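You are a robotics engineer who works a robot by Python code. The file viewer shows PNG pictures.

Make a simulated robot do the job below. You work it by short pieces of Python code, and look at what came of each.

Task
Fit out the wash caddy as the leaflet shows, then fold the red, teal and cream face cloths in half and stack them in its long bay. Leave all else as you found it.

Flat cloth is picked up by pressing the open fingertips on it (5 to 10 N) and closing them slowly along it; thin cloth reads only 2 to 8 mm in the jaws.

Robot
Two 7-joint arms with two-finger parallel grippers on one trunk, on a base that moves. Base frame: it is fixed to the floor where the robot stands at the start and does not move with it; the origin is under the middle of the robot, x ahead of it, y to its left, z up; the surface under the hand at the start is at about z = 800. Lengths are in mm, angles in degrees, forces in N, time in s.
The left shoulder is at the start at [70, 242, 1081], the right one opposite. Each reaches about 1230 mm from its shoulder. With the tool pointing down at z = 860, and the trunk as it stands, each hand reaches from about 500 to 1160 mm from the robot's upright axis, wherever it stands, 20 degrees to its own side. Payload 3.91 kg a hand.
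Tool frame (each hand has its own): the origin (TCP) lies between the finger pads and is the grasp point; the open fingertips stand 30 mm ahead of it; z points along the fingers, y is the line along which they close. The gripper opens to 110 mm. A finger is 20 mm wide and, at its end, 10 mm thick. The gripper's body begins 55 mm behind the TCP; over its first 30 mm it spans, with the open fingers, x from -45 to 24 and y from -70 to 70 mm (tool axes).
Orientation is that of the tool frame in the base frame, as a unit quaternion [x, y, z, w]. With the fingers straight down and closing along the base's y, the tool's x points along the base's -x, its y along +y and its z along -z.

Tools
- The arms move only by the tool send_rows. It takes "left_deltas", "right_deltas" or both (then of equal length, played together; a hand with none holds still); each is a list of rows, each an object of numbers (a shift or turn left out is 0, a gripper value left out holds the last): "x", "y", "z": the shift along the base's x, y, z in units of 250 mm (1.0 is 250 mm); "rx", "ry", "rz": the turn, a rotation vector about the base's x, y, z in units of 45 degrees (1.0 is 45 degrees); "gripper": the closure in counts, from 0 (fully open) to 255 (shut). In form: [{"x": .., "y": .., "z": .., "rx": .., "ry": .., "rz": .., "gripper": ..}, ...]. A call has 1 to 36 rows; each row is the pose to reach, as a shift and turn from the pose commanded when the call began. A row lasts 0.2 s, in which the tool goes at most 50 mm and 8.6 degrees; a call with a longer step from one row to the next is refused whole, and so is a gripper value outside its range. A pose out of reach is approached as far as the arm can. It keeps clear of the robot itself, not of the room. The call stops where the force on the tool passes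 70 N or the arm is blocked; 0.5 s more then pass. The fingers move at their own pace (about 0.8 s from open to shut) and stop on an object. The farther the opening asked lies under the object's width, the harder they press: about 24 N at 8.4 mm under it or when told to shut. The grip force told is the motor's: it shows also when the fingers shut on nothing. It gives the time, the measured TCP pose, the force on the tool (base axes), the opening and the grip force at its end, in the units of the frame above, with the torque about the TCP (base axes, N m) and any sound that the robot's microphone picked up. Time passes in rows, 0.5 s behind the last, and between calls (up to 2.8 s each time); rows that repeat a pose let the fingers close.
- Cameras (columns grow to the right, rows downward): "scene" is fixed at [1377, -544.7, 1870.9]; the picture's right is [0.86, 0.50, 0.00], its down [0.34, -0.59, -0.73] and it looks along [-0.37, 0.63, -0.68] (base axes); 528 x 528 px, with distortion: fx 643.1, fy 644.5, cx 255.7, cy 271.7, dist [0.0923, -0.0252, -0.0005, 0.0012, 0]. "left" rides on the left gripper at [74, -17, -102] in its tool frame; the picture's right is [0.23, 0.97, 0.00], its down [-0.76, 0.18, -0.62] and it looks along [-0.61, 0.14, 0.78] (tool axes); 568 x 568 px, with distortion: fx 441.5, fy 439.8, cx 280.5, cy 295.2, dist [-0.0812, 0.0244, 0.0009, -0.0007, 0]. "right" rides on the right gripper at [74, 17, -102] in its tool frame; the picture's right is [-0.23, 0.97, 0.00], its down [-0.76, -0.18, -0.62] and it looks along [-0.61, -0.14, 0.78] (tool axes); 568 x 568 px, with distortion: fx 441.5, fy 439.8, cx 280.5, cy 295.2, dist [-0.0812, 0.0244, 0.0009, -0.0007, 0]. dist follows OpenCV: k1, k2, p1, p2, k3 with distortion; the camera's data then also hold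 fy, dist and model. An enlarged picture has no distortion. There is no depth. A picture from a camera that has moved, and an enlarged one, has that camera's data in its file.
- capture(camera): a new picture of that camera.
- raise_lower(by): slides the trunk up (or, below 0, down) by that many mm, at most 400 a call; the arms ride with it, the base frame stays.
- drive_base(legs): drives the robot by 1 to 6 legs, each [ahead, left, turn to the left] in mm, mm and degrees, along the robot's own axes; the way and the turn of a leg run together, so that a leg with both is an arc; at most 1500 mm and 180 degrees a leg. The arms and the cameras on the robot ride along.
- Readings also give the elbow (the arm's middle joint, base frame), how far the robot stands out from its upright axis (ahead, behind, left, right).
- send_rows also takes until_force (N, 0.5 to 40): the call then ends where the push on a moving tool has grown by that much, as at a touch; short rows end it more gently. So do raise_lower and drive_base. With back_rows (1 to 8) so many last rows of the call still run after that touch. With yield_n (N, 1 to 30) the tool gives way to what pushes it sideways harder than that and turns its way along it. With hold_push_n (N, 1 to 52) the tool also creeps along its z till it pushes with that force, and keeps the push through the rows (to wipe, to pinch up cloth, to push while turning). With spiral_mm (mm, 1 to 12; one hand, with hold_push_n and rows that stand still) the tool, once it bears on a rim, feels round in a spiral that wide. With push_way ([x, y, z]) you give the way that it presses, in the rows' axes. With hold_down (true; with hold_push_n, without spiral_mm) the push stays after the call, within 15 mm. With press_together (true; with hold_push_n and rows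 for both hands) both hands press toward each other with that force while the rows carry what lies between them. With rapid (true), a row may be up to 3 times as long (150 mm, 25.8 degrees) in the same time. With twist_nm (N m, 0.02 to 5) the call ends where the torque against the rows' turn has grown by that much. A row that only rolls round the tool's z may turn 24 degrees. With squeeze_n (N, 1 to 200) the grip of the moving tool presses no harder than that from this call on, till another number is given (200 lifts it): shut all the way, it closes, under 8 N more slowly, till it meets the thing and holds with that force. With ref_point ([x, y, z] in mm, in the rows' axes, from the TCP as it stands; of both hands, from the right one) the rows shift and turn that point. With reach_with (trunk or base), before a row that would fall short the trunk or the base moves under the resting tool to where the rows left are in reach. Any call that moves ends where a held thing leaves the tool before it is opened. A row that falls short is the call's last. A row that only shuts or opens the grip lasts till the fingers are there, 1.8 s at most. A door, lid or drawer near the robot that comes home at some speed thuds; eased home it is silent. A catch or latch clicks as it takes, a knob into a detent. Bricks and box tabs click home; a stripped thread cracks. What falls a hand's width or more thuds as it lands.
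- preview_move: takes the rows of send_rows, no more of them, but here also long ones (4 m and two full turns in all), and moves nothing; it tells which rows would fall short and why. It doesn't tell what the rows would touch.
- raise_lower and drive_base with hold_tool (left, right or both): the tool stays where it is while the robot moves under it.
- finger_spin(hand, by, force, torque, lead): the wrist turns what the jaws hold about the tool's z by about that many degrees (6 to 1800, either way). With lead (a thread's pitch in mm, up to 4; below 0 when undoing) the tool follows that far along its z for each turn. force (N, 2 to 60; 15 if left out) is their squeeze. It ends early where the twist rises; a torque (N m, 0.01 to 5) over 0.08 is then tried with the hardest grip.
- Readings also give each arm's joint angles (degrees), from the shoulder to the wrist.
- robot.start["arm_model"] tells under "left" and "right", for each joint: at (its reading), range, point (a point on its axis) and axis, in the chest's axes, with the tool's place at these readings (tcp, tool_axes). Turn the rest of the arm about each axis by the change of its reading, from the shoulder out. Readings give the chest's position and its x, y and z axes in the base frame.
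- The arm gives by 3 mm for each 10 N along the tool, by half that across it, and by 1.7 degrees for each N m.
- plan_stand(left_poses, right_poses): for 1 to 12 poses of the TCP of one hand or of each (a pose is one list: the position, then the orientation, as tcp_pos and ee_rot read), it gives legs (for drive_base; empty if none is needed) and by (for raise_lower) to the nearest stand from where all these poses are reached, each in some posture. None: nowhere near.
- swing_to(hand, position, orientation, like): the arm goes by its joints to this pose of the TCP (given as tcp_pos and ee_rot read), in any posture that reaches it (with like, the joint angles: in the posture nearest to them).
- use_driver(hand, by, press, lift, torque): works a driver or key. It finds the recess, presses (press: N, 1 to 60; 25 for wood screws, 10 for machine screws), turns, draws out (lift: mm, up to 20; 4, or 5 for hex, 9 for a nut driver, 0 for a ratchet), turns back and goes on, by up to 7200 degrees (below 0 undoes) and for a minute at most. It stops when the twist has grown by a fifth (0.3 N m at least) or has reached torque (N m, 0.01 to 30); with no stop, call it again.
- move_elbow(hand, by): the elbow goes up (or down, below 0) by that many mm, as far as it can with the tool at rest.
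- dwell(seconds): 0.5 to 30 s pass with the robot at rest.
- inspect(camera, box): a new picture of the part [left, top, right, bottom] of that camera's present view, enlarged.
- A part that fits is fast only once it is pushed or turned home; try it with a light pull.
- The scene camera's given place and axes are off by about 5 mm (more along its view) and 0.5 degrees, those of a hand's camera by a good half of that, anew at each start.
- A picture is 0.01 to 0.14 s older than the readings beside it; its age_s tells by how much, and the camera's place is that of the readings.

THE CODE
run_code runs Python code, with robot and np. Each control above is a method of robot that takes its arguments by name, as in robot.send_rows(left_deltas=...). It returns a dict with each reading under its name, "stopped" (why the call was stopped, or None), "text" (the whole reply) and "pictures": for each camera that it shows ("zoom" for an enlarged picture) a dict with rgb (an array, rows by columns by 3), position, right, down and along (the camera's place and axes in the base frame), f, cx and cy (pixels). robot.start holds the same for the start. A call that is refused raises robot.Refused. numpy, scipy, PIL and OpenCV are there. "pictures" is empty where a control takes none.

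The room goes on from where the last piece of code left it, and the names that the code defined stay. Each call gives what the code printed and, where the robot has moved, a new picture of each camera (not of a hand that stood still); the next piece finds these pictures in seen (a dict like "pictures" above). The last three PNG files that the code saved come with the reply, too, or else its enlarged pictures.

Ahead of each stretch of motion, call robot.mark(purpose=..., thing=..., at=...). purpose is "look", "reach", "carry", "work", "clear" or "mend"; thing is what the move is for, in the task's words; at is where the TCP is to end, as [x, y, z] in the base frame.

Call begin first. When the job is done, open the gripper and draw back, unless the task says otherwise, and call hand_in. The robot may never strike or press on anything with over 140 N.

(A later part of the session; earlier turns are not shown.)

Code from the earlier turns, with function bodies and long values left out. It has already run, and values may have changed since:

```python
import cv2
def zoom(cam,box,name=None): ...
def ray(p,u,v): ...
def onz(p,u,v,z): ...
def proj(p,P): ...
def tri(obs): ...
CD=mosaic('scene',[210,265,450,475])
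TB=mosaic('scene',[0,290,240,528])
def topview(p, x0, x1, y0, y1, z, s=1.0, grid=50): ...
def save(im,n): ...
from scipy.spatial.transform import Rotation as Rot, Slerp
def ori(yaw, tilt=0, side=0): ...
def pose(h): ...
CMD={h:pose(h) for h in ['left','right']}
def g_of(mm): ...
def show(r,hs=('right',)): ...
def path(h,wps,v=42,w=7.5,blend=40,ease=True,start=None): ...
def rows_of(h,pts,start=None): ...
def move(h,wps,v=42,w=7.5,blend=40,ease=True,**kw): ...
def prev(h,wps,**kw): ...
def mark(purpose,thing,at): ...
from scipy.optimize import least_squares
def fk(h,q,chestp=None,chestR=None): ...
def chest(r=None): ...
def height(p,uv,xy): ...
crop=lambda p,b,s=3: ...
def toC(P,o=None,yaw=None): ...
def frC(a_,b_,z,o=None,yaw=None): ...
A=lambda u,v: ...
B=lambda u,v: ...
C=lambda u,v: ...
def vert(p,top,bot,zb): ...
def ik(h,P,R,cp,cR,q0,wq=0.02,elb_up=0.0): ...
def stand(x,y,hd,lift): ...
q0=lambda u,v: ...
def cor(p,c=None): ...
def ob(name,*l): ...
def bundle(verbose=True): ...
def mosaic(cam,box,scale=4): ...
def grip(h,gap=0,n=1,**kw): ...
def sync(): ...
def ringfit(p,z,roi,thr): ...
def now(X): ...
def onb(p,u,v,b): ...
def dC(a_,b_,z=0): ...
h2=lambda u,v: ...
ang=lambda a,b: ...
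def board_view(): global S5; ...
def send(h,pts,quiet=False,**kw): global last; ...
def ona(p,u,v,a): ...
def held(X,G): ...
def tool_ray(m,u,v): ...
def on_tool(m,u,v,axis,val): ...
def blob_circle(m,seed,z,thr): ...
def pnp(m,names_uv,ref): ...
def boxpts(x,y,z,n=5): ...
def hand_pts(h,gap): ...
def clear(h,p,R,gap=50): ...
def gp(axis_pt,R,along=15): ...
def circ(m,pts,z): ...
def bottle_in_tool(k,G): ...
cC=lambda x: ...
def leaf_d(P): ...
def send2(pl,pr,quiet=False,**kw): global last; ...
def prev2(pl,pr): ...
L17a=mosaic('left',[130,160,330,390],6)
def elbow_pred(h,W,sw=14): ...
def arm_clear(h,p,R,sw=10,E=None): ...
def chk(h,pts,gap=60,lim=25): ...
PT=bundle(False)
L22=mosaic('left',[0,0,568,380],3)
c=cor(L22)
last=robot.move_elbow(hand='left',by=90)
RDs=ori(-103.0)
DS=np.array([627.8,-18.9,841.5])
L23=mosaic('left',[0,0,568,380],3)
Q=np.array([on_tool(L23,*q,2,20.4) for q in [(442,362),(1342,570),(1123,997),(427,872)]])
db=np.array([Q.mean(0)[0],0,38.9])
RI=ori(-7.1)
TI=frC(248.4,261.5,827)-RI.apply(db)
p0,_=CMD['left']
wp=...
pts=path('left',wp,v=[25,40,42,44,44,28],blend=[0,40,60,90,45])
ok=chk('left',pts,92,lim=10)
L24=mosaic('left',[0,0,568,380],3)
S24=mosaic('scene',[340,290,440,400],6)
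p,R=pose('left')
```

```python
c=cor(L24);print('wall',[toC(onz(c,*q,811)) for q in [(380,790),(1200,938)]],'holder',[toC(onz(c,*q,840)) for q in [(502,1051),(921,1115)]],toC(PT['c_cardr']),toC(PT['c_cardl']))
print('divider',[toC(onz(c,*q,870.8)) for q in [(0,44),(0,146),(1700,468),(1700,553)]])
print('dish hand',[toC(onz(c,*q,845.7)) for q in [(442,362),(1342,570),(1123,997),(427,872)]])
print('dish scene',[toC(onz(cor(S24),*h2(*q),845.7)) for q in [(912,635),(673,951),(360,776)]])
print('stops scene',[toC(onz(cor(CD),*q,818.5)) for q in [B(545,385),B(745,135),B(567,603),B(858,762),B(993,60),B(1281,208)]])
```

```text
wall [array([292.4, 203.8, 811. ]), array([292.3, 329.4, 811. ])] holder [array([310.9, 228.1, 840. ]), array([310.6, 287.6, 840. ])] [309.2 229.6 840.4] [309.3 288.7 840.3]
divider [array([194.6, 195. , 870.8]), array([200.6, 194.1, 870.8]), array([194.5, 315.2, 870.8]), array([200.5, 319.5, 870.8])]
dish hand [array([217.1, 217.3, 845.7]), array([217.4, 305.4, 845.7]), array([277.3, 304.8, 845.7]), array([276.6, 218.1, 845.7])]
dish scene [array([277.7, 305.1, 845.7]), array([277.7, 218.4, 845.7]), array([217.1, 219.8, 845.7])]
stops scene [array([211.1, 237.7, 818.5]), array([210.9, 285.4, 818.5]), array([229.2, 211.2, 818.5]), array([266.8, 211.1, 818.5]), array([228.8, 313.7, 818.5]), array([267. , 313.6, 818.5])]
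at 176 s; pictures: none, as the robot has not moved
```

```python
p0,R_=CMD['left']
r=send('left',[(p0+dC(1.4,0,-dz),R_,None) for dz in [3,6,9,12,15,18,21,23]],until_force=4)
p,R=pose('left');print(toC(p+R.apply(db)))
S24=mosaic('scene',[340,290,440,400],6);save(cv2.convertScaleAbs(crop(S24,(0,0,600,660),2),alpha=1.3),'b.png')
```

```text
t 178.0 stopped stopped in row 6 (left hand): the force on the tool changed by as much as was asked; the commanded pose now lies on the row's line, as far along as the tool got
left [1190.5  345.   851.4] yaw -7.2 zax [-0.004, 0.004, -1.0] F [0.0, -0.4, 0.4] M [0.04, 0.01, 0.0] gap 91.2 11.5 J [82.9, 19.5, -122.2, 54.0, 105.7, -58.0, 25.0] elb [795.0, 543.0, 1306.0]
["left joints allow a turn about the tool's z of: [190.0, -150.0]", "stopped in row 6 (left hand): the force on the tool changed by as much as was asked; the commanded pose now lies on the row's line, as far along as the tool got"]
[248.  261.1 812.5]
at 178 s; pictures: scene, left, b.png
```

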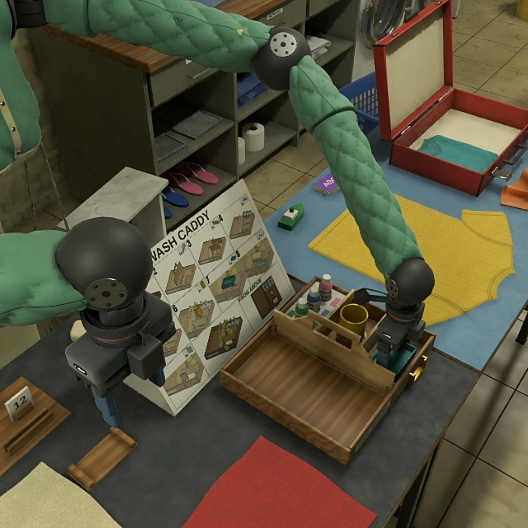

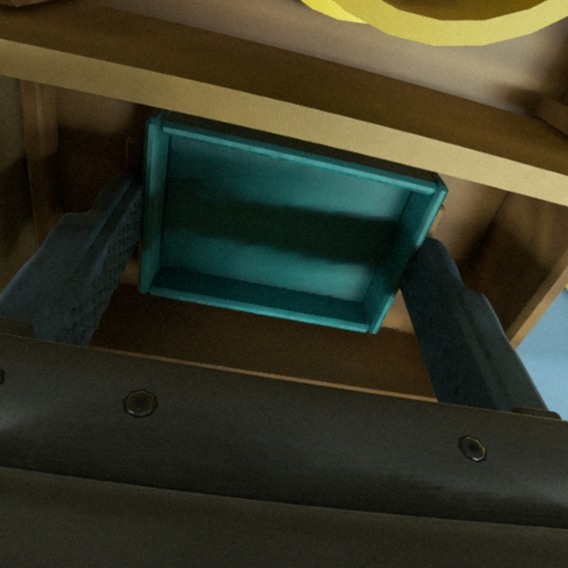

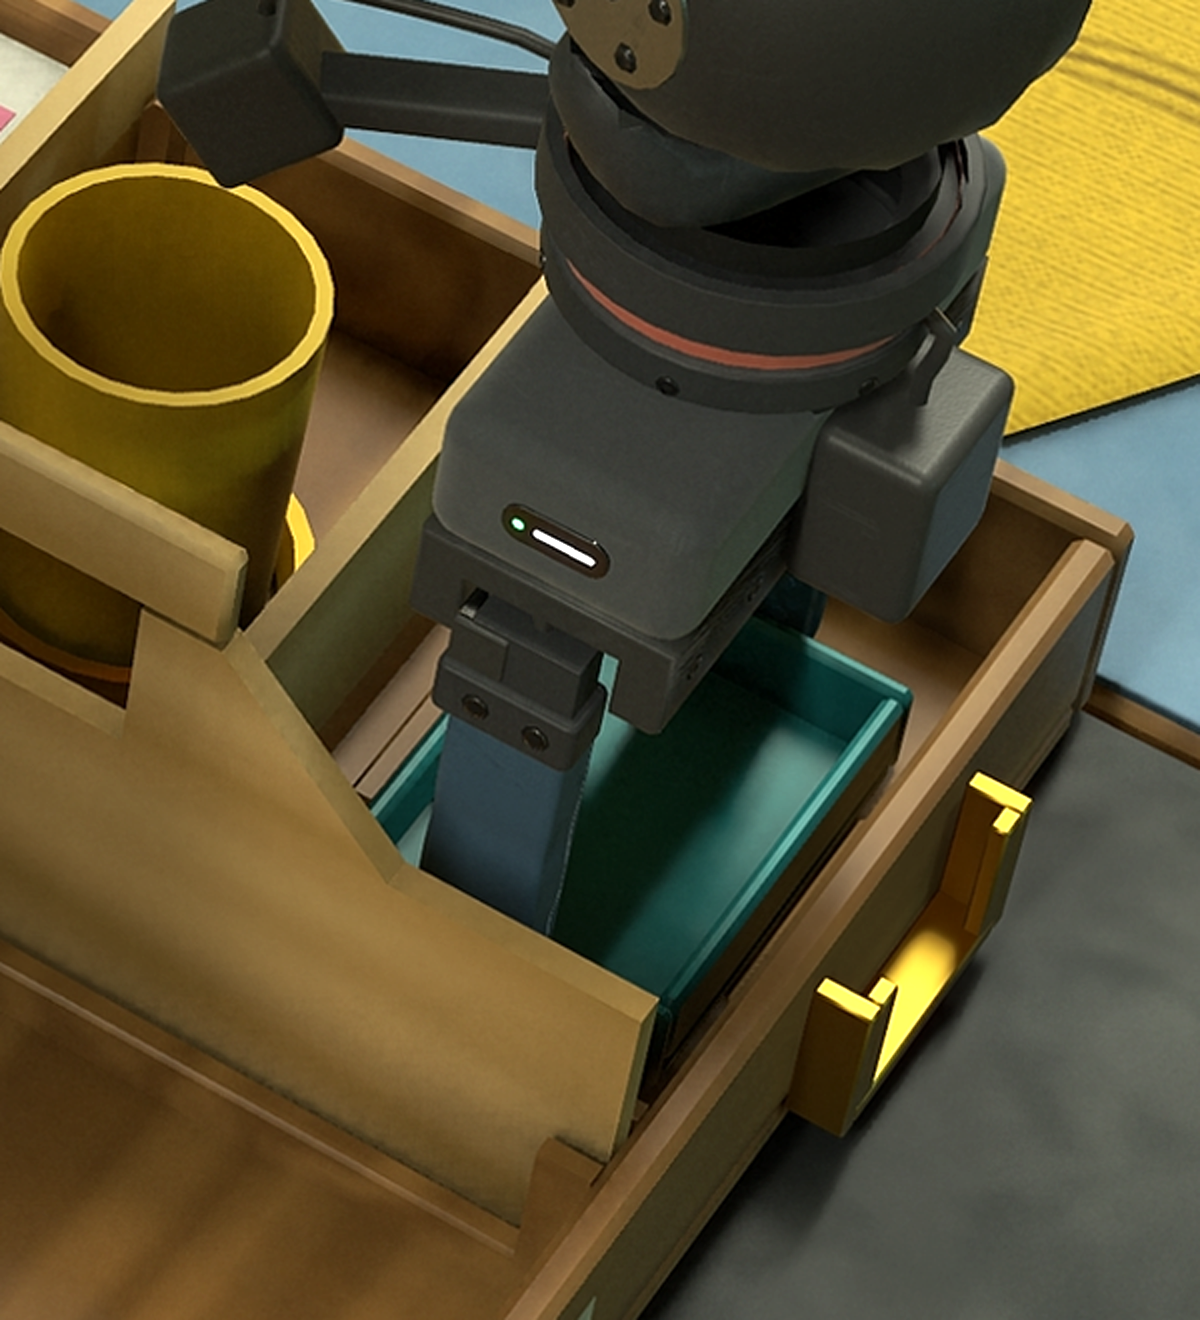

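```python
from scipy.spatial import ConvexHull
def outline(m,seed,thr):
    mask=thr(m['rgb'].astype(int)).astype(np.uint8);mask=cv2.morphologyEx(mask,cv2.MORPH_OPEN,np.ones((5,5)))
    n,lab=cv2.connectedComponents(mask);cs,_=cv2.findContours((lab==lab[seed[1],seed[0]]).astype(np.uint8),cv2.RETR_EXTERNAL,cv2.CHAIN_APPROX_NONE);return max(cs,key=len)[:,0].astype(float)
th=np.linspace(0,2*np.pi,36,endpoint=False);DIRS=np.stack([np.cos(th),np.sin(th)],1)
def fit_soap(views,x0,z0=802.5):
    sph=Rot.random(600,random_state=1).apply([1,0,0])
    def f(x):
        cx,cy,yaw,L,W,H,rr=x
        C8=np.array([[i*(L/2-rr),j*(W/2-rr),H/2+k*(H/2-rr)] for i in [-1,1] for j in [-1,1] for k in [-1,1]])
        P=(C8[:,None]+rr*sph[None]).reshape(-1,3);P=Rot.from_euler('z',yaw,degrees=True).apply(P)+[cx,cy,z0];out=[]
        for m,o in views:
            c=cor(m);s=((P.mean(0)-c['position'])@c['along'])/c['f'];out+=list(((proj(c,P)@DIRS.T).max(0)-(o@DIRS.T).max(0))*s)
        return np.array(out)
    s=least_squares(f,x0,loss='soft_l1',f_scale=0.7);return s.x,np.abs(s.fun).max()
o1=outline(TB,(545,240),lambda im:im[...,0]>75);o2=outline(L17a,(350,1060),lambda im:im[...,0]>72)
print(fit_soap([(TB,o1),(L17a,o2)],[585,100,25,75,50,25,8]))
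```

```text
(array([592.7,  91. ,  25.3,  74.7,  42.7,  28.2,   8.2]), np.float64(3.932177193169445))
at 178 s; pictures: none, as the robot has not moved
```

```python
p0,R_=CMD['left']
SP=np.array([593.5,91,844.5]);RS=ori(25.3-90)
wp=[(p0+[0,0,150],None,None),([900,230,1150],ori(-35),100),([650,110,1165],RS,None),(SP+[0,0,190],RS,None),(SP+[0,0,70],RS,None)]
pts=path('left',wp,v=[35,46,46,42,32],blend=[50,90,60,40])
ok=chk('left',pts,100);print(arm_clear('left',SP,RS));assert ok
mark('clear','soap dish',p0+[0,0,150])
r=send('left',[(p0,R_,104)],quiet=True)
mark('reach','soap',SP)
r=send('left',pts)
L25=mosaic('left',[100,0,468,320],4);save(L25,'a.png')
```

```text
hand 46 arm 80 reach 451 962 rows 26
(np.float64(40.68640610630905), np.float64(554.8539305544444))
t 184.9 stopped None
left [593.2  91.3 915.9] yaw -64.4 zax [0.0, 0.004, -1.0] F [0.2, -0.6, -0.1] M [0.08, 0.03, 0.01] gap 100.2 0.1 J [91.9, 7.9, -130.7, 130.1, 62.1, -59.3, 65.1] elb [821.0, 440.0, 1383.0]
["left joints allow a turn about the tool's z of: [250.0, -150.0]"]
at 185 s; pictures: scene, left, a.png
```

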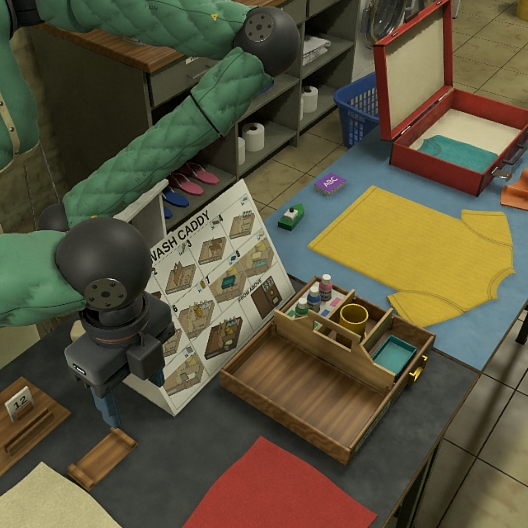

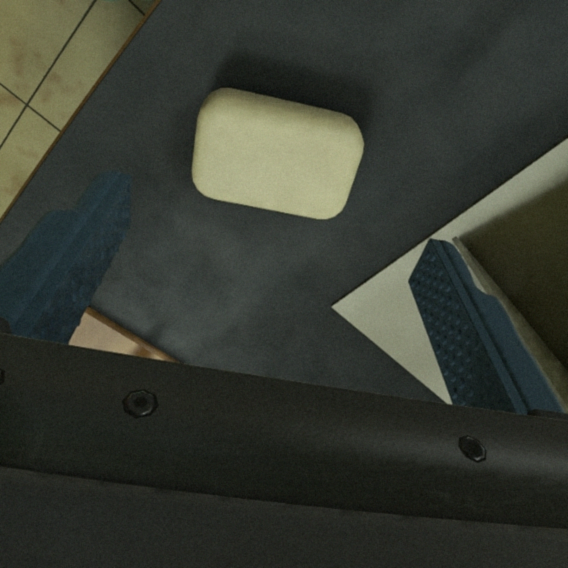

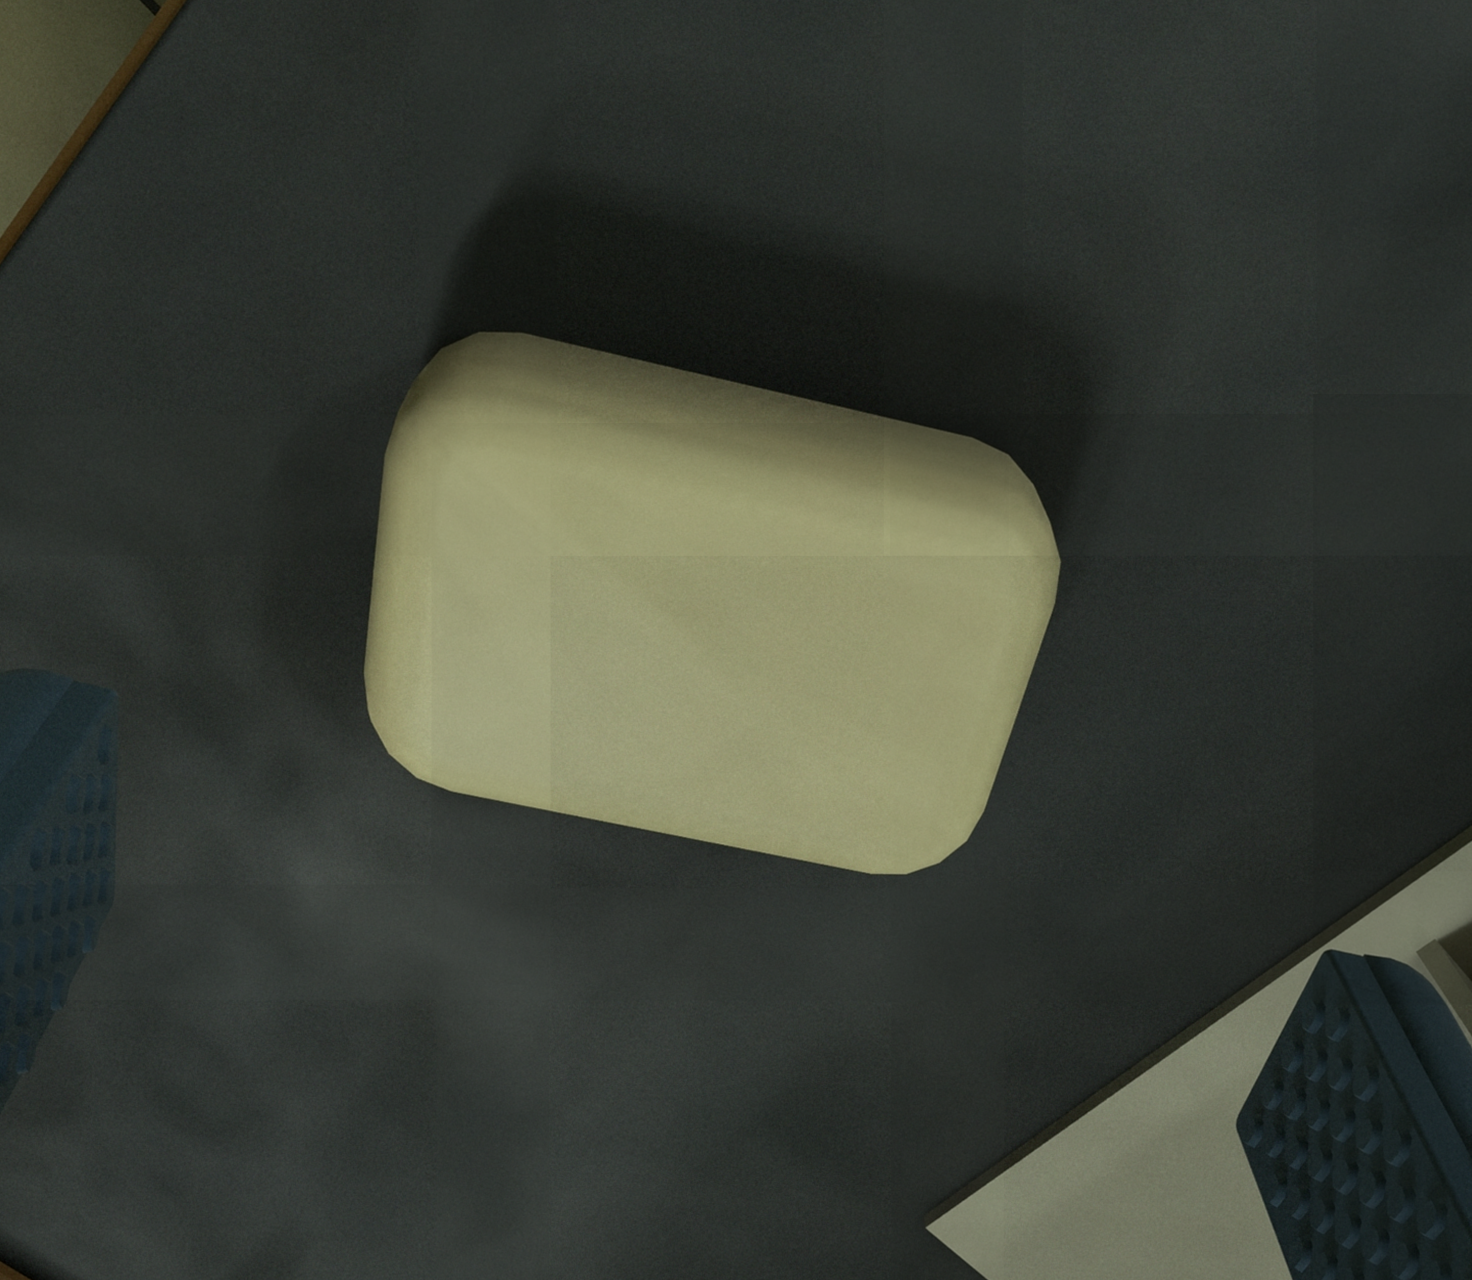

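```python
o3=np.array([(480,332),(522,333),(972,437),(1009,455),(1035,487),(1051,522),(1061,560),(1055,603),(985,811),(967,841),(940,863),(906,875),(870,873),(452,792),(417,778),(388,753),(370,718),(364,675),(385,455),(398,412),(417,378),(442,349)],float)
o1b=np.array([(472,178),(632,183),(648,192),(656,212),(658,238),(640,292),(628,308),(605,317),(458,309),(440,299),(432,280),(429,258),(446,200),(456,185)],float)
o2b=np.array([(420,925),(440,930),(462,945),(505,1015),(511,1040),(505,1080),(495,1100),(480,1108),(280,1157),(260,1155),(240,1140),(190,1070),(183,1050),(190,1015),(205,988),(222,978)],float)
x,e_=fit_soap([(TB,o1b),(L17a,o2b),(L25,o3)],[592,91,25,75,48,26,8]);print(x,e_);SO=x
```

```text
[592.2  90.1  26.5  73.   46.3  25.4   6.5] 2.2303956355860506
at 185 s; pictures: none, as the robot has not moved
```

```python
np.set_printoptions(precision=1,suppress=True)
a=robot.capture(camera='left')['pictures']['left'];save(a,'a.png')
b=robot.capture(camera='scene')['pictures']['scene'];save(crop(b,(0,0,528,528),2),'b.png')
print(SO)
```

```text
[592.2  90.1  26.5  73.   46.3  25.4   6.5]
at 185 s; pictures: a.png, b.png
```

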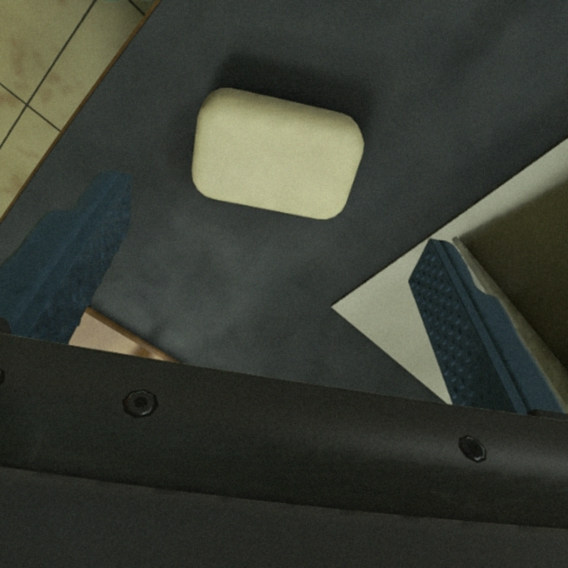

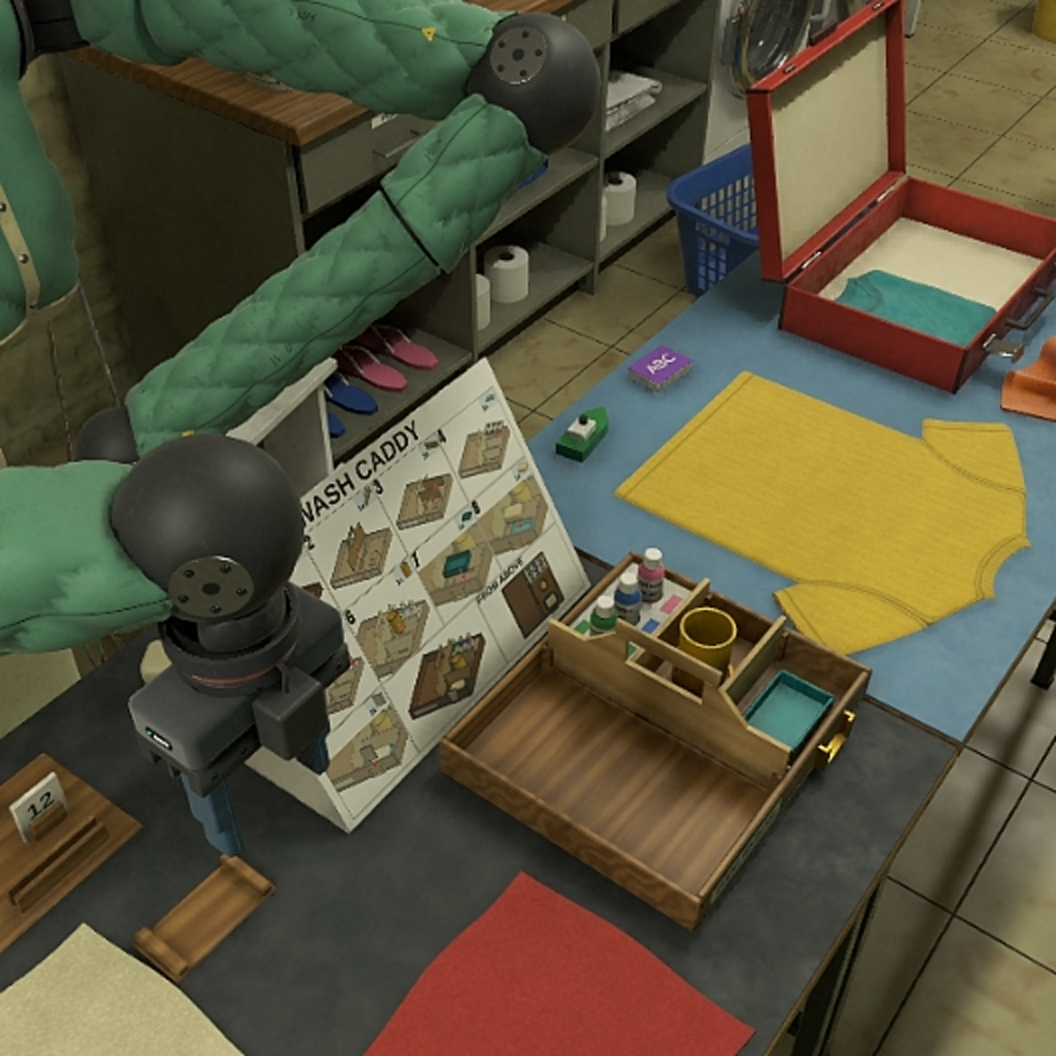

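```python
Rs=ori(26.5-90);tg=np.array([592.5,90.1,843.5])
pts=path('left',[(tg,Rs,92)],v=25)
print(chk('left',pts,100,10))
mark('reach','soap',tg)
send('left',pts)
grip('left',0,squeeze_n=12)
```

```text
hand 78 arm 41 reach 520 555 rows 4
True
t 186.1 stopped None
left [592.4  90.4 844.8] yaw -63.3 zax [-0.003, 0.002, -1.0] F [0.4, -0.3, 0.1] M [0.04, 0.03, 0.0] gap 92.0 0.1 J [82.1, 10.2, -130.5, 124.5, 56.2, -62.2, 62.6] elb [810.0, 461.0, 1292.0]
["left joints allow a turn about the tool's z of: [250.0, -180.0]"]
t 188.0 stopped None
left [592.4  90.7 845.3] yaw -63.3 zax [-0.004, -0.002, -1.0] F [0.4, 0.8, 2.9] M [-0.01, 0.01, -0.02] gap 75.5 11.6 J [82.1, 10.5, -130.5, 124.6, 56.0, -62.1, 62.6] elb [809.0, 463.0, 1292.0]
["left joints allow a turn about the tool's z of: [250.0, -180.0]"]
at 188 s; pictures: scene, left
```

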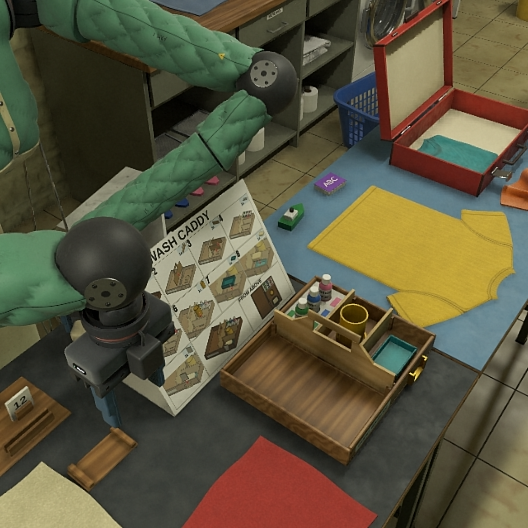

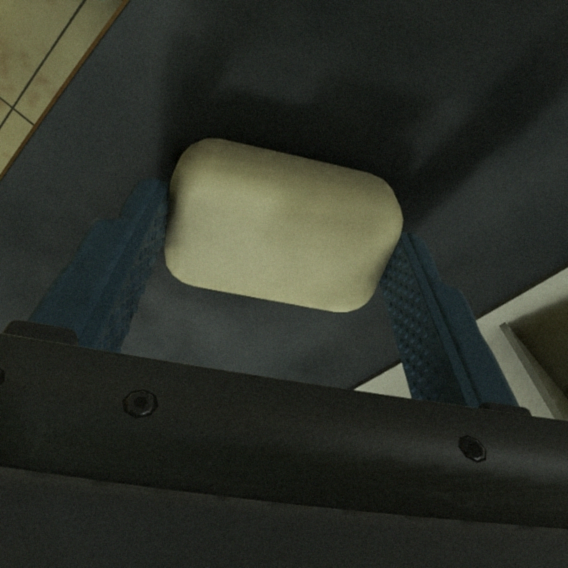

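```python
Rd=ori(-7.1);dish=frC(248.6,261.1,861)
wps=[((592.5,90,940),Rs),((600,85,1100),Rs),((660,110,1175),ori(-58)),((920,200,1170),ori(-25)),(dish+[0,0,125],Rd),(dish+[0,0,55],Rd)]
pts=path('left',wps,v=[30,42,42,42,42,25],blend=50)
ok=chk('left',pts,76,25);print(ok)
if ok:
    mark('carry','soap',dish)
    send('left',pts)
```

```text
hand 59 arm 50 reach 450 949 rows 28
True
t 194.8 stopped None
left [1190.6  345.   916.4] yaw -6.9 zax [-0.004, 0.0, -1.0] F [0.2, -0.5, -1.0] M [0.06, 0.01, 0.0] gap 75.5 11.3 J [84.7, 23.5, -114.7, 59.8, 99.5, -64.0, 28.3] elb [787.0, 578.0, 1327.0]
["left joints allow a turn about the tool's z of: [190.0, -150.0]"]
at 195 s; pictures: scene, left
```

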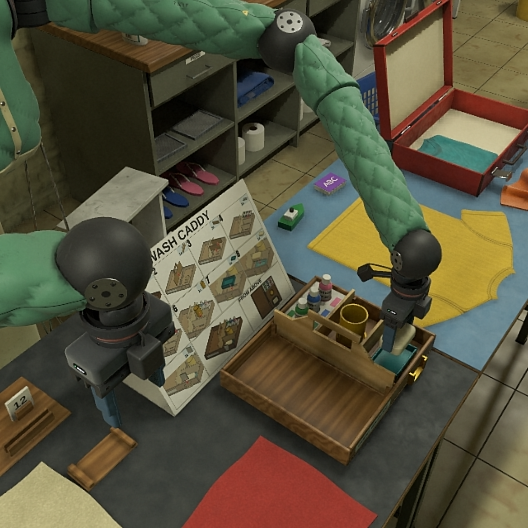

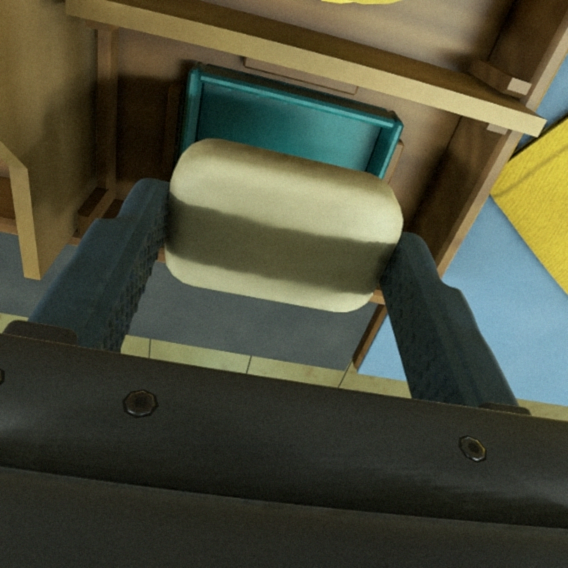

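```python
m=mosaic('left',[120,20,460,340],3);save(m,'a.png');mc=cor(m)
print(m['rgb'].shape)
im=m['rgb'].copy()
for z,col,(da,db) in [(831,(255,0,0),(28,41.5)),(831,(255,255,0),(31,44.5))]:
    P=[frC(248.6+i*da,261.1+j*db,z) for i,j in [(-1,-1),(-1,1),(1,1),(1,-1)]]
    cv2.polylines(im,[np.round(proj(mc,P)).astype(np.int32)],True,col,1)
p,R=pose('left')
for dz in [16.5+0,23]:
    P=[p+R.apply([i*23.1,j*37.5,dz]) for i,j in [(-1,-1),(-1,1),(1,1),(1,-1)]]
    cv2.polylines(im,[np.round(proj(mc,P)).astype(np.int32)],True,(255,0,255),1)
save(im,'b.png')
```

```text
(960, 1020, 3)
at 195 s; pictures: a.png, b.png
```

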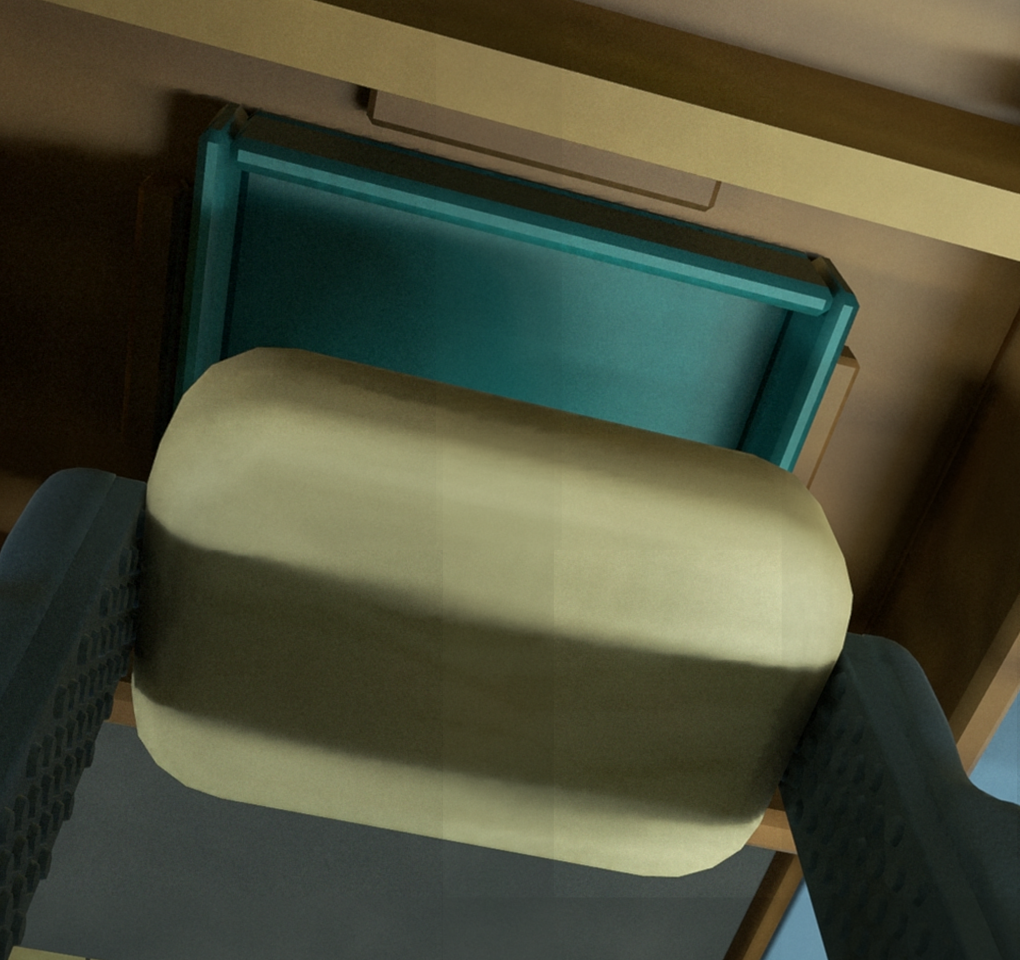

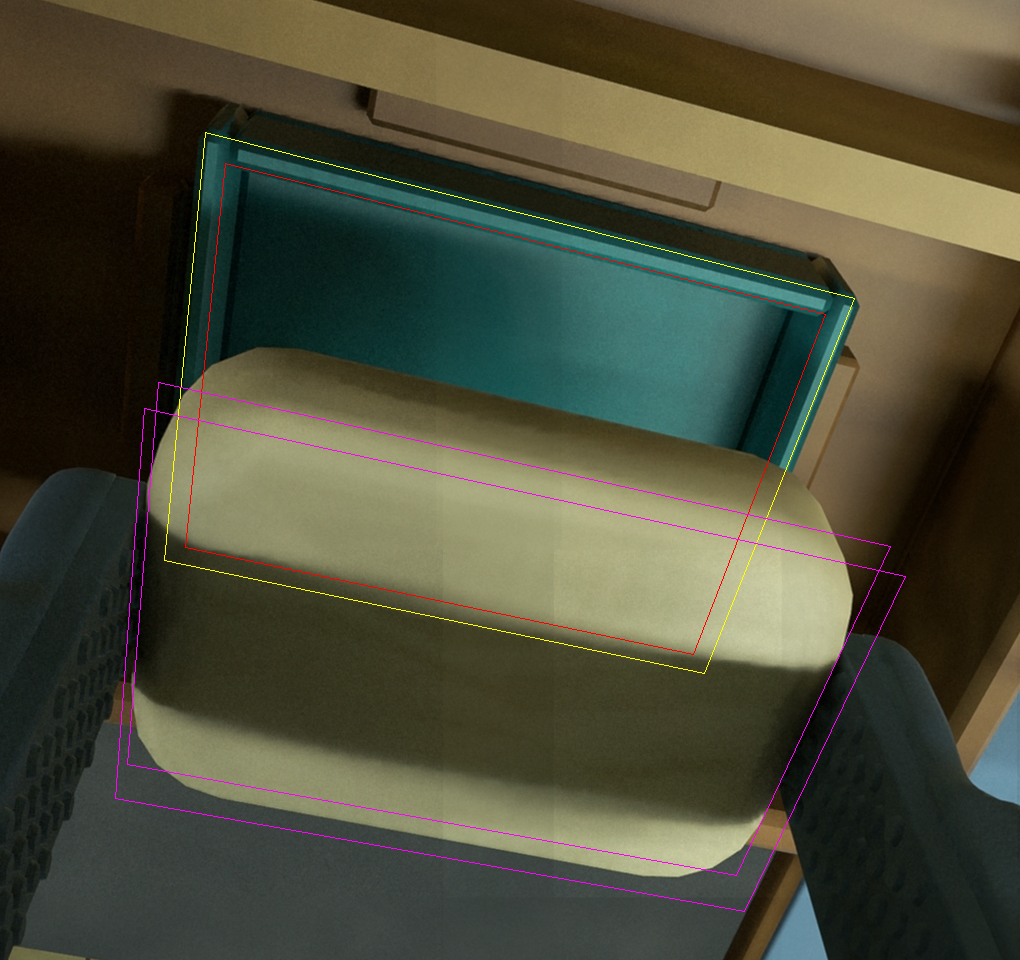

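```python
send('left',path('left',[(dish+[0,0,12],Rd)],v=20),quiet=True)
show(last,('left',))
pts=[(dish+[0,0,z],Rd,None) for z in [8,5,3,1.5,0,-1.5,-3,-4.5]]
r=send('left',pts,until_force=3)
```

```text
t 196.0 stopped None
left [1190.9  345.8  874.2] yaw -6.9 zax [-0.002, 0.0, -1.0] F [0.7, -0.4, -0.7] M [0.05, 0.07, 0.01] gap 75.5 11.9 J [82.0, 21.9, -115.4, 56.2, 99.8, -61.8, 26.8] elb [788.0, 563.0, 1302.0]
["left joints allow a turn about the tool's z of: [190.0, -150.0]"]
t 198.3 stopped stopped in row 8 (left hand): the force on the tool changed by as much as was asked; the commanded pose now lies on the row's line, as far along as the tool got
left [1190.1  345.2  859.6] yaw -6.9 zax [-0.004, 0.0, -1.0] F [0.2, -0.1, 0.4] M [-0.01, 0.02, 0.01] gap 75.5 11.6 J [80.7, 21.4, -115.0, 55.0, 99.4, -61.4, 26.3] elb [787.0, 559.0, 1291.0]
["left joints allow a turn about the tool's z of: [190.0, -150.0]", "stopped in row 8 (left hand): the force on the tool changed by as much as was asked; the commanded pose now lies on the row's line, as far along as the tool got"]
at 198 s; pictures: scene, left
```

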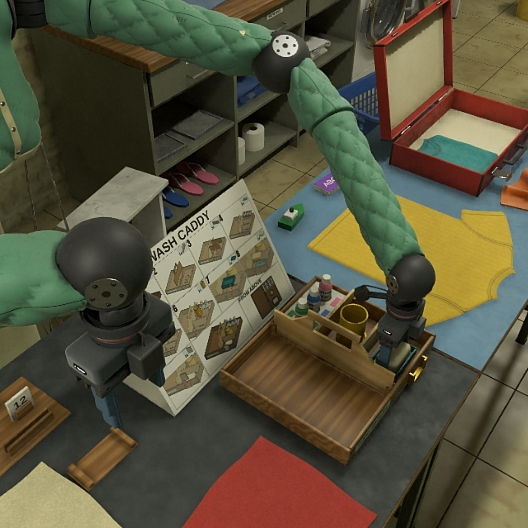

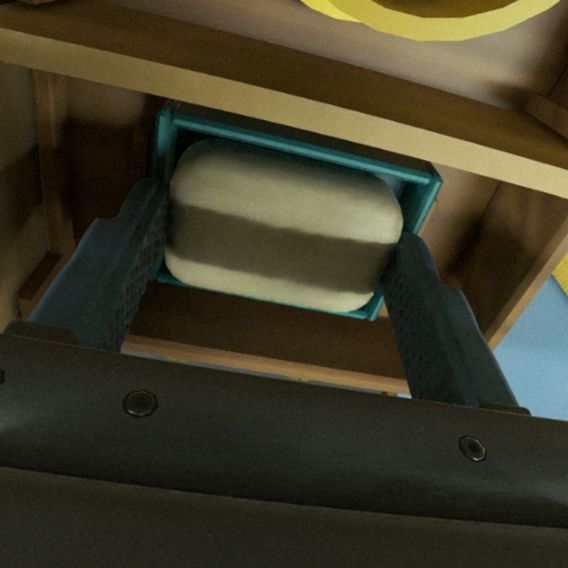

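```python
p0=CMD['left'][0]
mark('clear','soap',p0+[0,0,60])
grip('left',86,quiet=True)
show(last,('left',))
Rc=ori(-96);card=np.array([614.6,-129.0,882])
wps=[(p0+[0,0,70],Rd,86),(p0+[-40,-40,190],ori(-15),50),((960,80,1110),ori(-45),40),((800,-110,1100),ori(-80),36),(card+[10,-5,110],Rc,36),(card+[0,0,45],Rc,36)]
pts=path('left',wps,v=[28,42,45,45,42,25],blend=50)
print([ (int(clear('left',q,R,60)),int(arm_clear('left',q,R,22)[0]),int(arm_clear('left',q,R,10)[0])) for q,R,g in pts])
print(chk('left',pts,60,25))
for q,R,g in pts[::3]: print(q, elbow_pred('left',q+[0,0,190],20)[1])
```

```text
t 198.9 stopped None
left [1191.   345.2  859.7] yaw -6.9 zax [-0.004, 0.0, -1.0] F [0.3, -0.6, 0.2] M [0.08, 0.03, 0.01] gap 85.5 0.0 J [80.7, 21.3, -114.9, 54.7, 99.5, -61.6, 26.1] elb [788.0, 558.0, 1290.0]
["left joints allow a turn about the tool's z of: [190.0, -150.0]"]
[(226, 157, 131), (240, 176, 149), (251, 193, 166), (261, 216, 187), (269, 239, 209), (272, 259, 227), (264, 270, 237), (247, 274, 239), (231, 278, 241), (215, 282, 244), (200, 285, 249), (187, 285, 255), (170, 281, 258), (148, 269, 257), (125, 253, 250), (109, 238, 238), (106, 230, 227), (115, 226, 219), (114, 216, 206), (99, 197, 186), (82, 178, 164), (74, 163, 147), (82, 152, 133), (94, 138, 116), (101, 123, 100), (103, 105, 82), (104, 97, 75)]
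hand 74 arm 75 reach 658 960 rows 27
True
[1190.1  345.2  874.4] [ 792.3  554.1 1284.9]
[1178.4  333.5  964.3] [ 790.4  584.6 1346.3]
[1127.1  277.9 1056.1] [ 784.6  602.1 1413.6]
[1045.   180.7 1083. ] [ 792.1  578.3 1441.8]
[ 962.6   83.  1106.6] [ 805.8  528.2 1463.2]
[ 878.9  -16.3 1104.9] [ 820.6  450.4 1466. ]
[ 789.4 -106.2 1090.7] [ 824.6  360.  1459.3]
[ 686.6 -125.5 1030.2] [ 822.6  308.6 1428.8]
[ 619.9 -131.6  961.4] [ 815.5  264.1 1387.4]
at 199 s; pictures: scene, left
```

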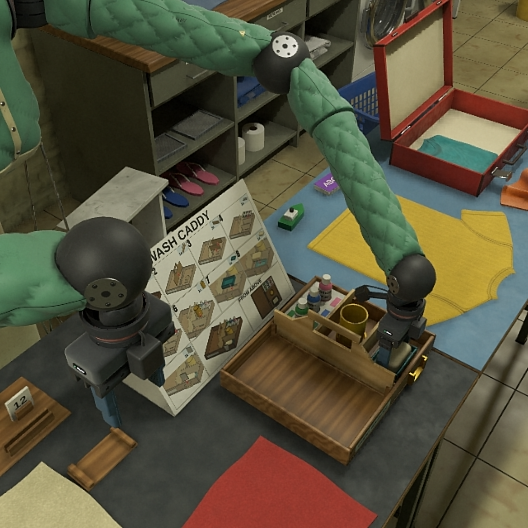

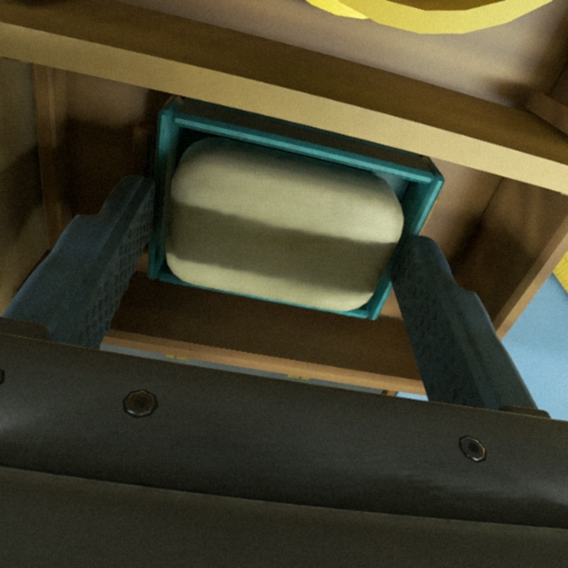

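```python
mark('reach','number card',card)
send('left',pts)
```

```text
t 205.3 stopped None
left [ 615.6 -129.2  927.3] yaw -95.6 zax [0.0, 0.006, -1.0] F [0.4, -0.3, 0.0] M [0.04, 0.03, 0.01] gap 35.5 0.0 J [87.9, -9.3, -118.8, 109.0, 77.3, -64.3, 26.4] elb [808.0, 273.0, 1349.0]
["left joints allow a turn about the tool's z of: [200.0, -180.0]"]
at 205 s; pictures: scene, left
```

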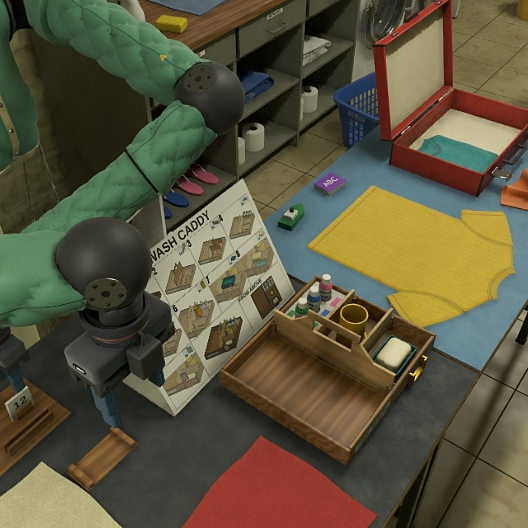

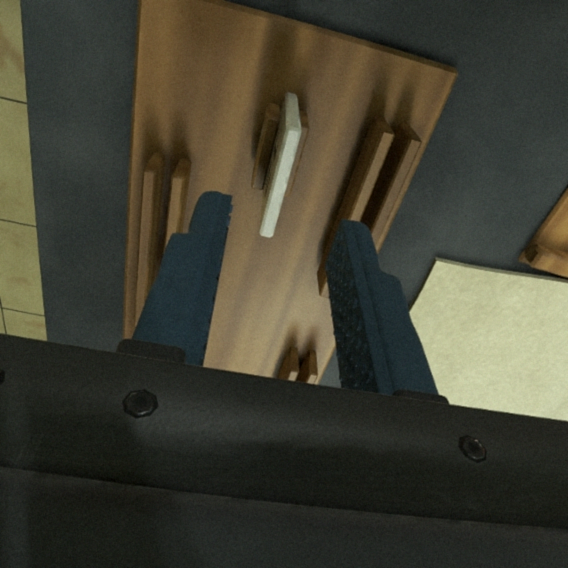

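```python
m=mosaic('left',[220,70,350,260],6);save(m,'a.png');LC=m
s=mosaic('scene',[0,370,70,440],6);SC=s;save(crop(s,(0,0,420,420),2),'b.png')
s2=mosaic('scene',[380,330,450,400],6);SH=s2;save(crop(s2,(0,0,420,420),2),'c.png')
```

```text
at 205 s; pictures: a.png, b.png, c.png
```

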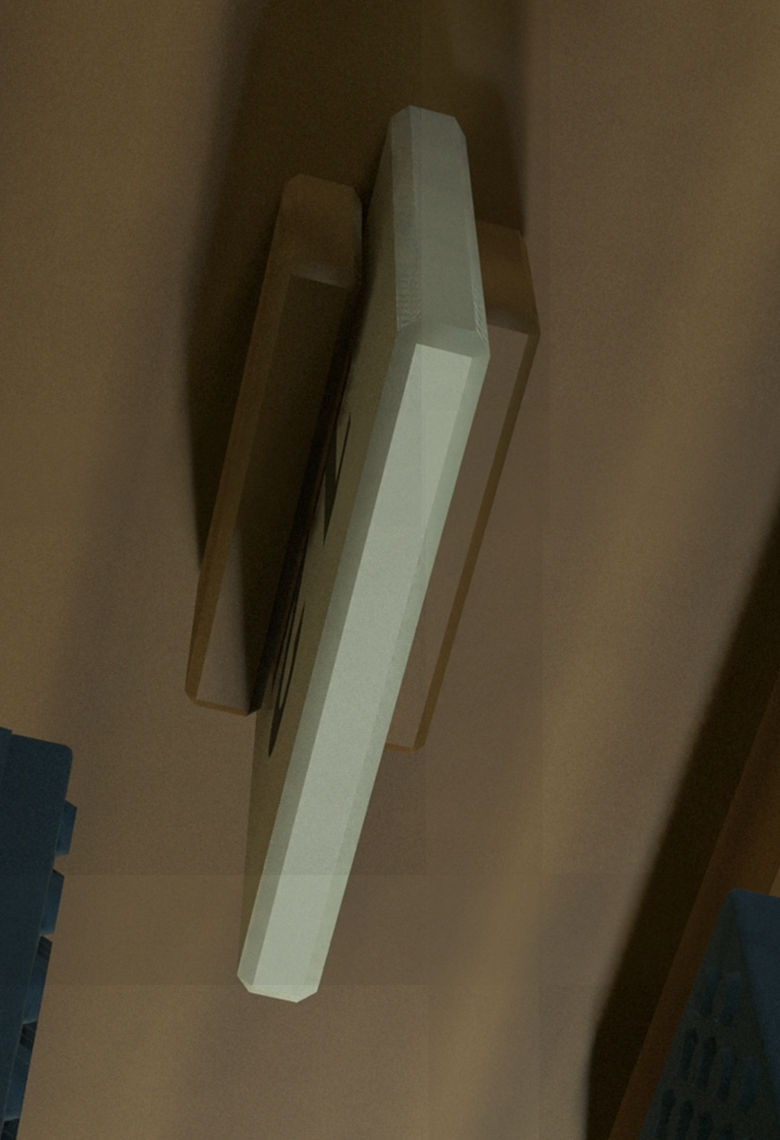

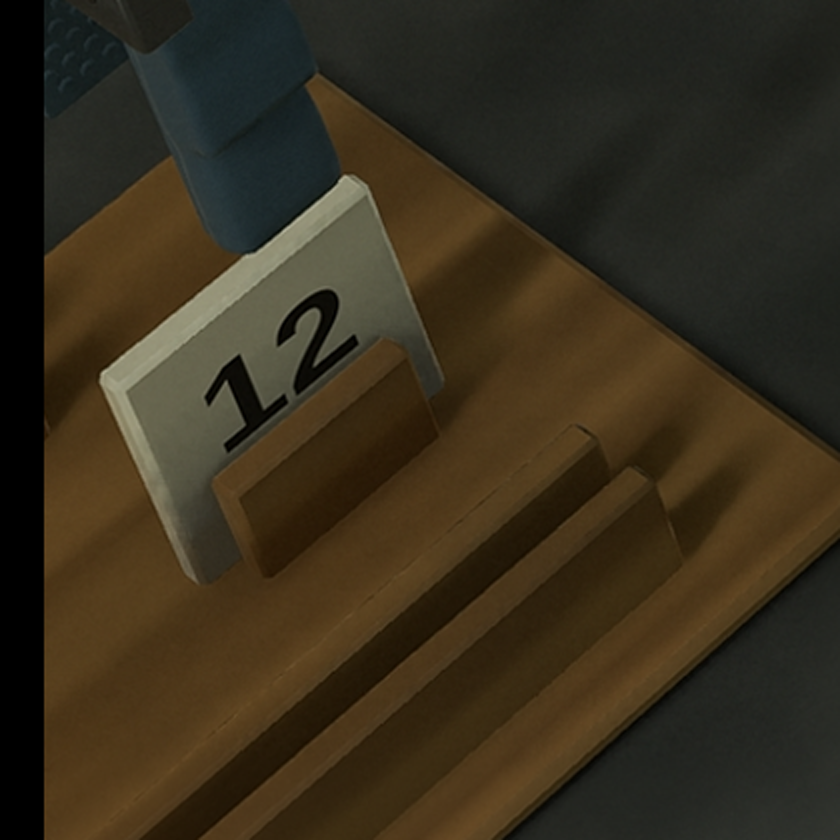

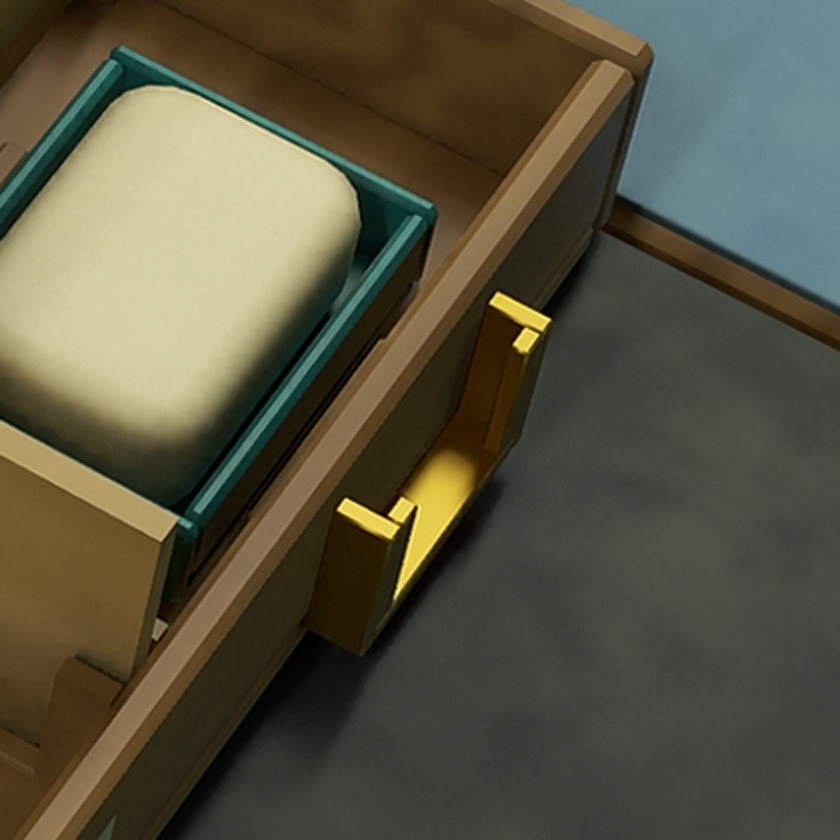

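```python
L=cor(LC);S=cor(SC)
A,e=tri([(L,444,350),(S,*h2(351,182))]);print(A,e)
B,e=tri([(L,274,997),(S,*h2(112,376))]);print(B,e)
for z in [859,860.5,862]:
    P=[onz(L,u,v,z) for u,v in [(416,344),(472,357),(297,1002),(251,992)]]
    c=np.mean(P,0);d=(P[0]+P[1]-P[2]-P[3])/2
    print(z,c,np.linalg.norm(d),np.degrees(np.arctan2(d[1],d[0])),np.linalg.norm(P[0]-P[1]),np.linalg.norm(onz(L,397,336,z-1)-onz(L,490,356,z-1)))
# bottom corner of the card
for z in [806,807,808,809]:
    print(z,onz(L,430,110,z),onz(S,*h2(198,583),z),onz(S,*h2(444,388),z))
H=cor(SH)
for nm,(u,v) in dict(rt_in=(337,510),rt_out=(392,540),lt_in=(490,304),lt_out=(545,331),lip_r1=(389,516),lip_r2=(401,498),lip_l1=(513,346),lip_l2=(524,329)).items():
    print(nm,toC(onz(H,*h2(u,v),840)))
for z in [803,805,807,809,811,813]:print(z,toC(onz(H,*h2(362,657),z)),toC(onz(H,*h2(459,412),z)))
```

```text
[ 617.5 -105.4  862.7] [0.4, 0.4]
[ 612.3 -152.3  863. ] [0.1, 0.1]
859 [ 615.3 -130.5  859. ] 48.603106073065845 83.5414227207633 3.646456475508179 6.061538275112394
860.5 [ 615.2 -129.8  860.5] 48.175811000547164 83.5414227207633 3.6143985884711247 6.0085586675376685
862 [ 615.1 -129.1  862. ] 47.748515928028475 83.54142272076328 3.5823407014341835 5.955579059962833
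806 [ 617.8 -104.7  806. ] [ 611.  -152.8  806. ] [ 618.3 -104.5  806. ]
807 [ 617.8 -104.4  807. ] [ 611.7 -153.1  807. ] [ 619.  -104.9  807. ]
808 [ 617.7 -104.2  808. ] [ 612.5 -153.5  808. ] [ 619.7 -105.3  808. ]
809 [ 617.7 -104.   809. ] [ 613.2 -153.9  809. ] [ 620.5 -105.7  809. ]
rt_in [299.3 230.1 840. ]
rt_out [309.5 230.  840. ]
lt_in [299.5 285.8 840. ]
lt_out [309.7 286.1 840. ]
lip_r1 [306.8 234.2 840. ]
lip_r2 [306.7 238.8 840. ]
lip_l1 [306.8 279.8 840. ]
lip_l2 [306.6 284.3 840. ]
803 [308.5 234.  803. ] [297.4 292.  803. ]
805 [309.  232.4 805. ] [297.9 290.3 805. ]
807 [309.4 230.9 807. ] [298.3 288.7 807. ]
809 [309.8 229.3 809. ] [298.8 287.  809. ]
811 [310.3 227.8 811. ] [299.3 285.4 811. ]
813 [310.7 226.2 813. ] [299.7 283.7 813. ]
at 205 s; pictures: none, as the robot has not moved
```

```python
Rc=ori(-96.7);card=np.array([614.6,-128.8,880.0])
mark('reach','number card',card)
move('left',[(card,Rc,22)],v=20)
grip('left',0,squeeze_n=20)
```

```text
t 206.6 stopped None
left [ 615.3 -128.6  880.4] yaw -96.5 zax [0.001, 0.001, -1.0] F [0.4, -0.5, 0.2] M [0.06, 0.04, 0.01] gap 22.0 0.1 J [84.6, -10.2, -122.3, 106.1, 74.0, -62.1, 25.6] elb [803.0, 266.0, 1320.0]
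["left joints allow a turn about the tool's z of: [200.0, -190.0]"]
t 207.5 stopped None
left [ 615.1 -128.6  880. ] yaw -96.5 zax [-0.001, 0.004, -1.0] F [0.5, -0.1, 0.7] M [0.04, 0.03, 0.01] gap 5.0 21.7 J [84.5, -10.2, -122.2, 106.0, 74.2, -62.1, 25.4] elb [803.0, 266.0, 1320.0]
["left joints allow a turn about the tool's z of: [200.0, -190.0]"]
at 208 s; pictures: scene, left
```

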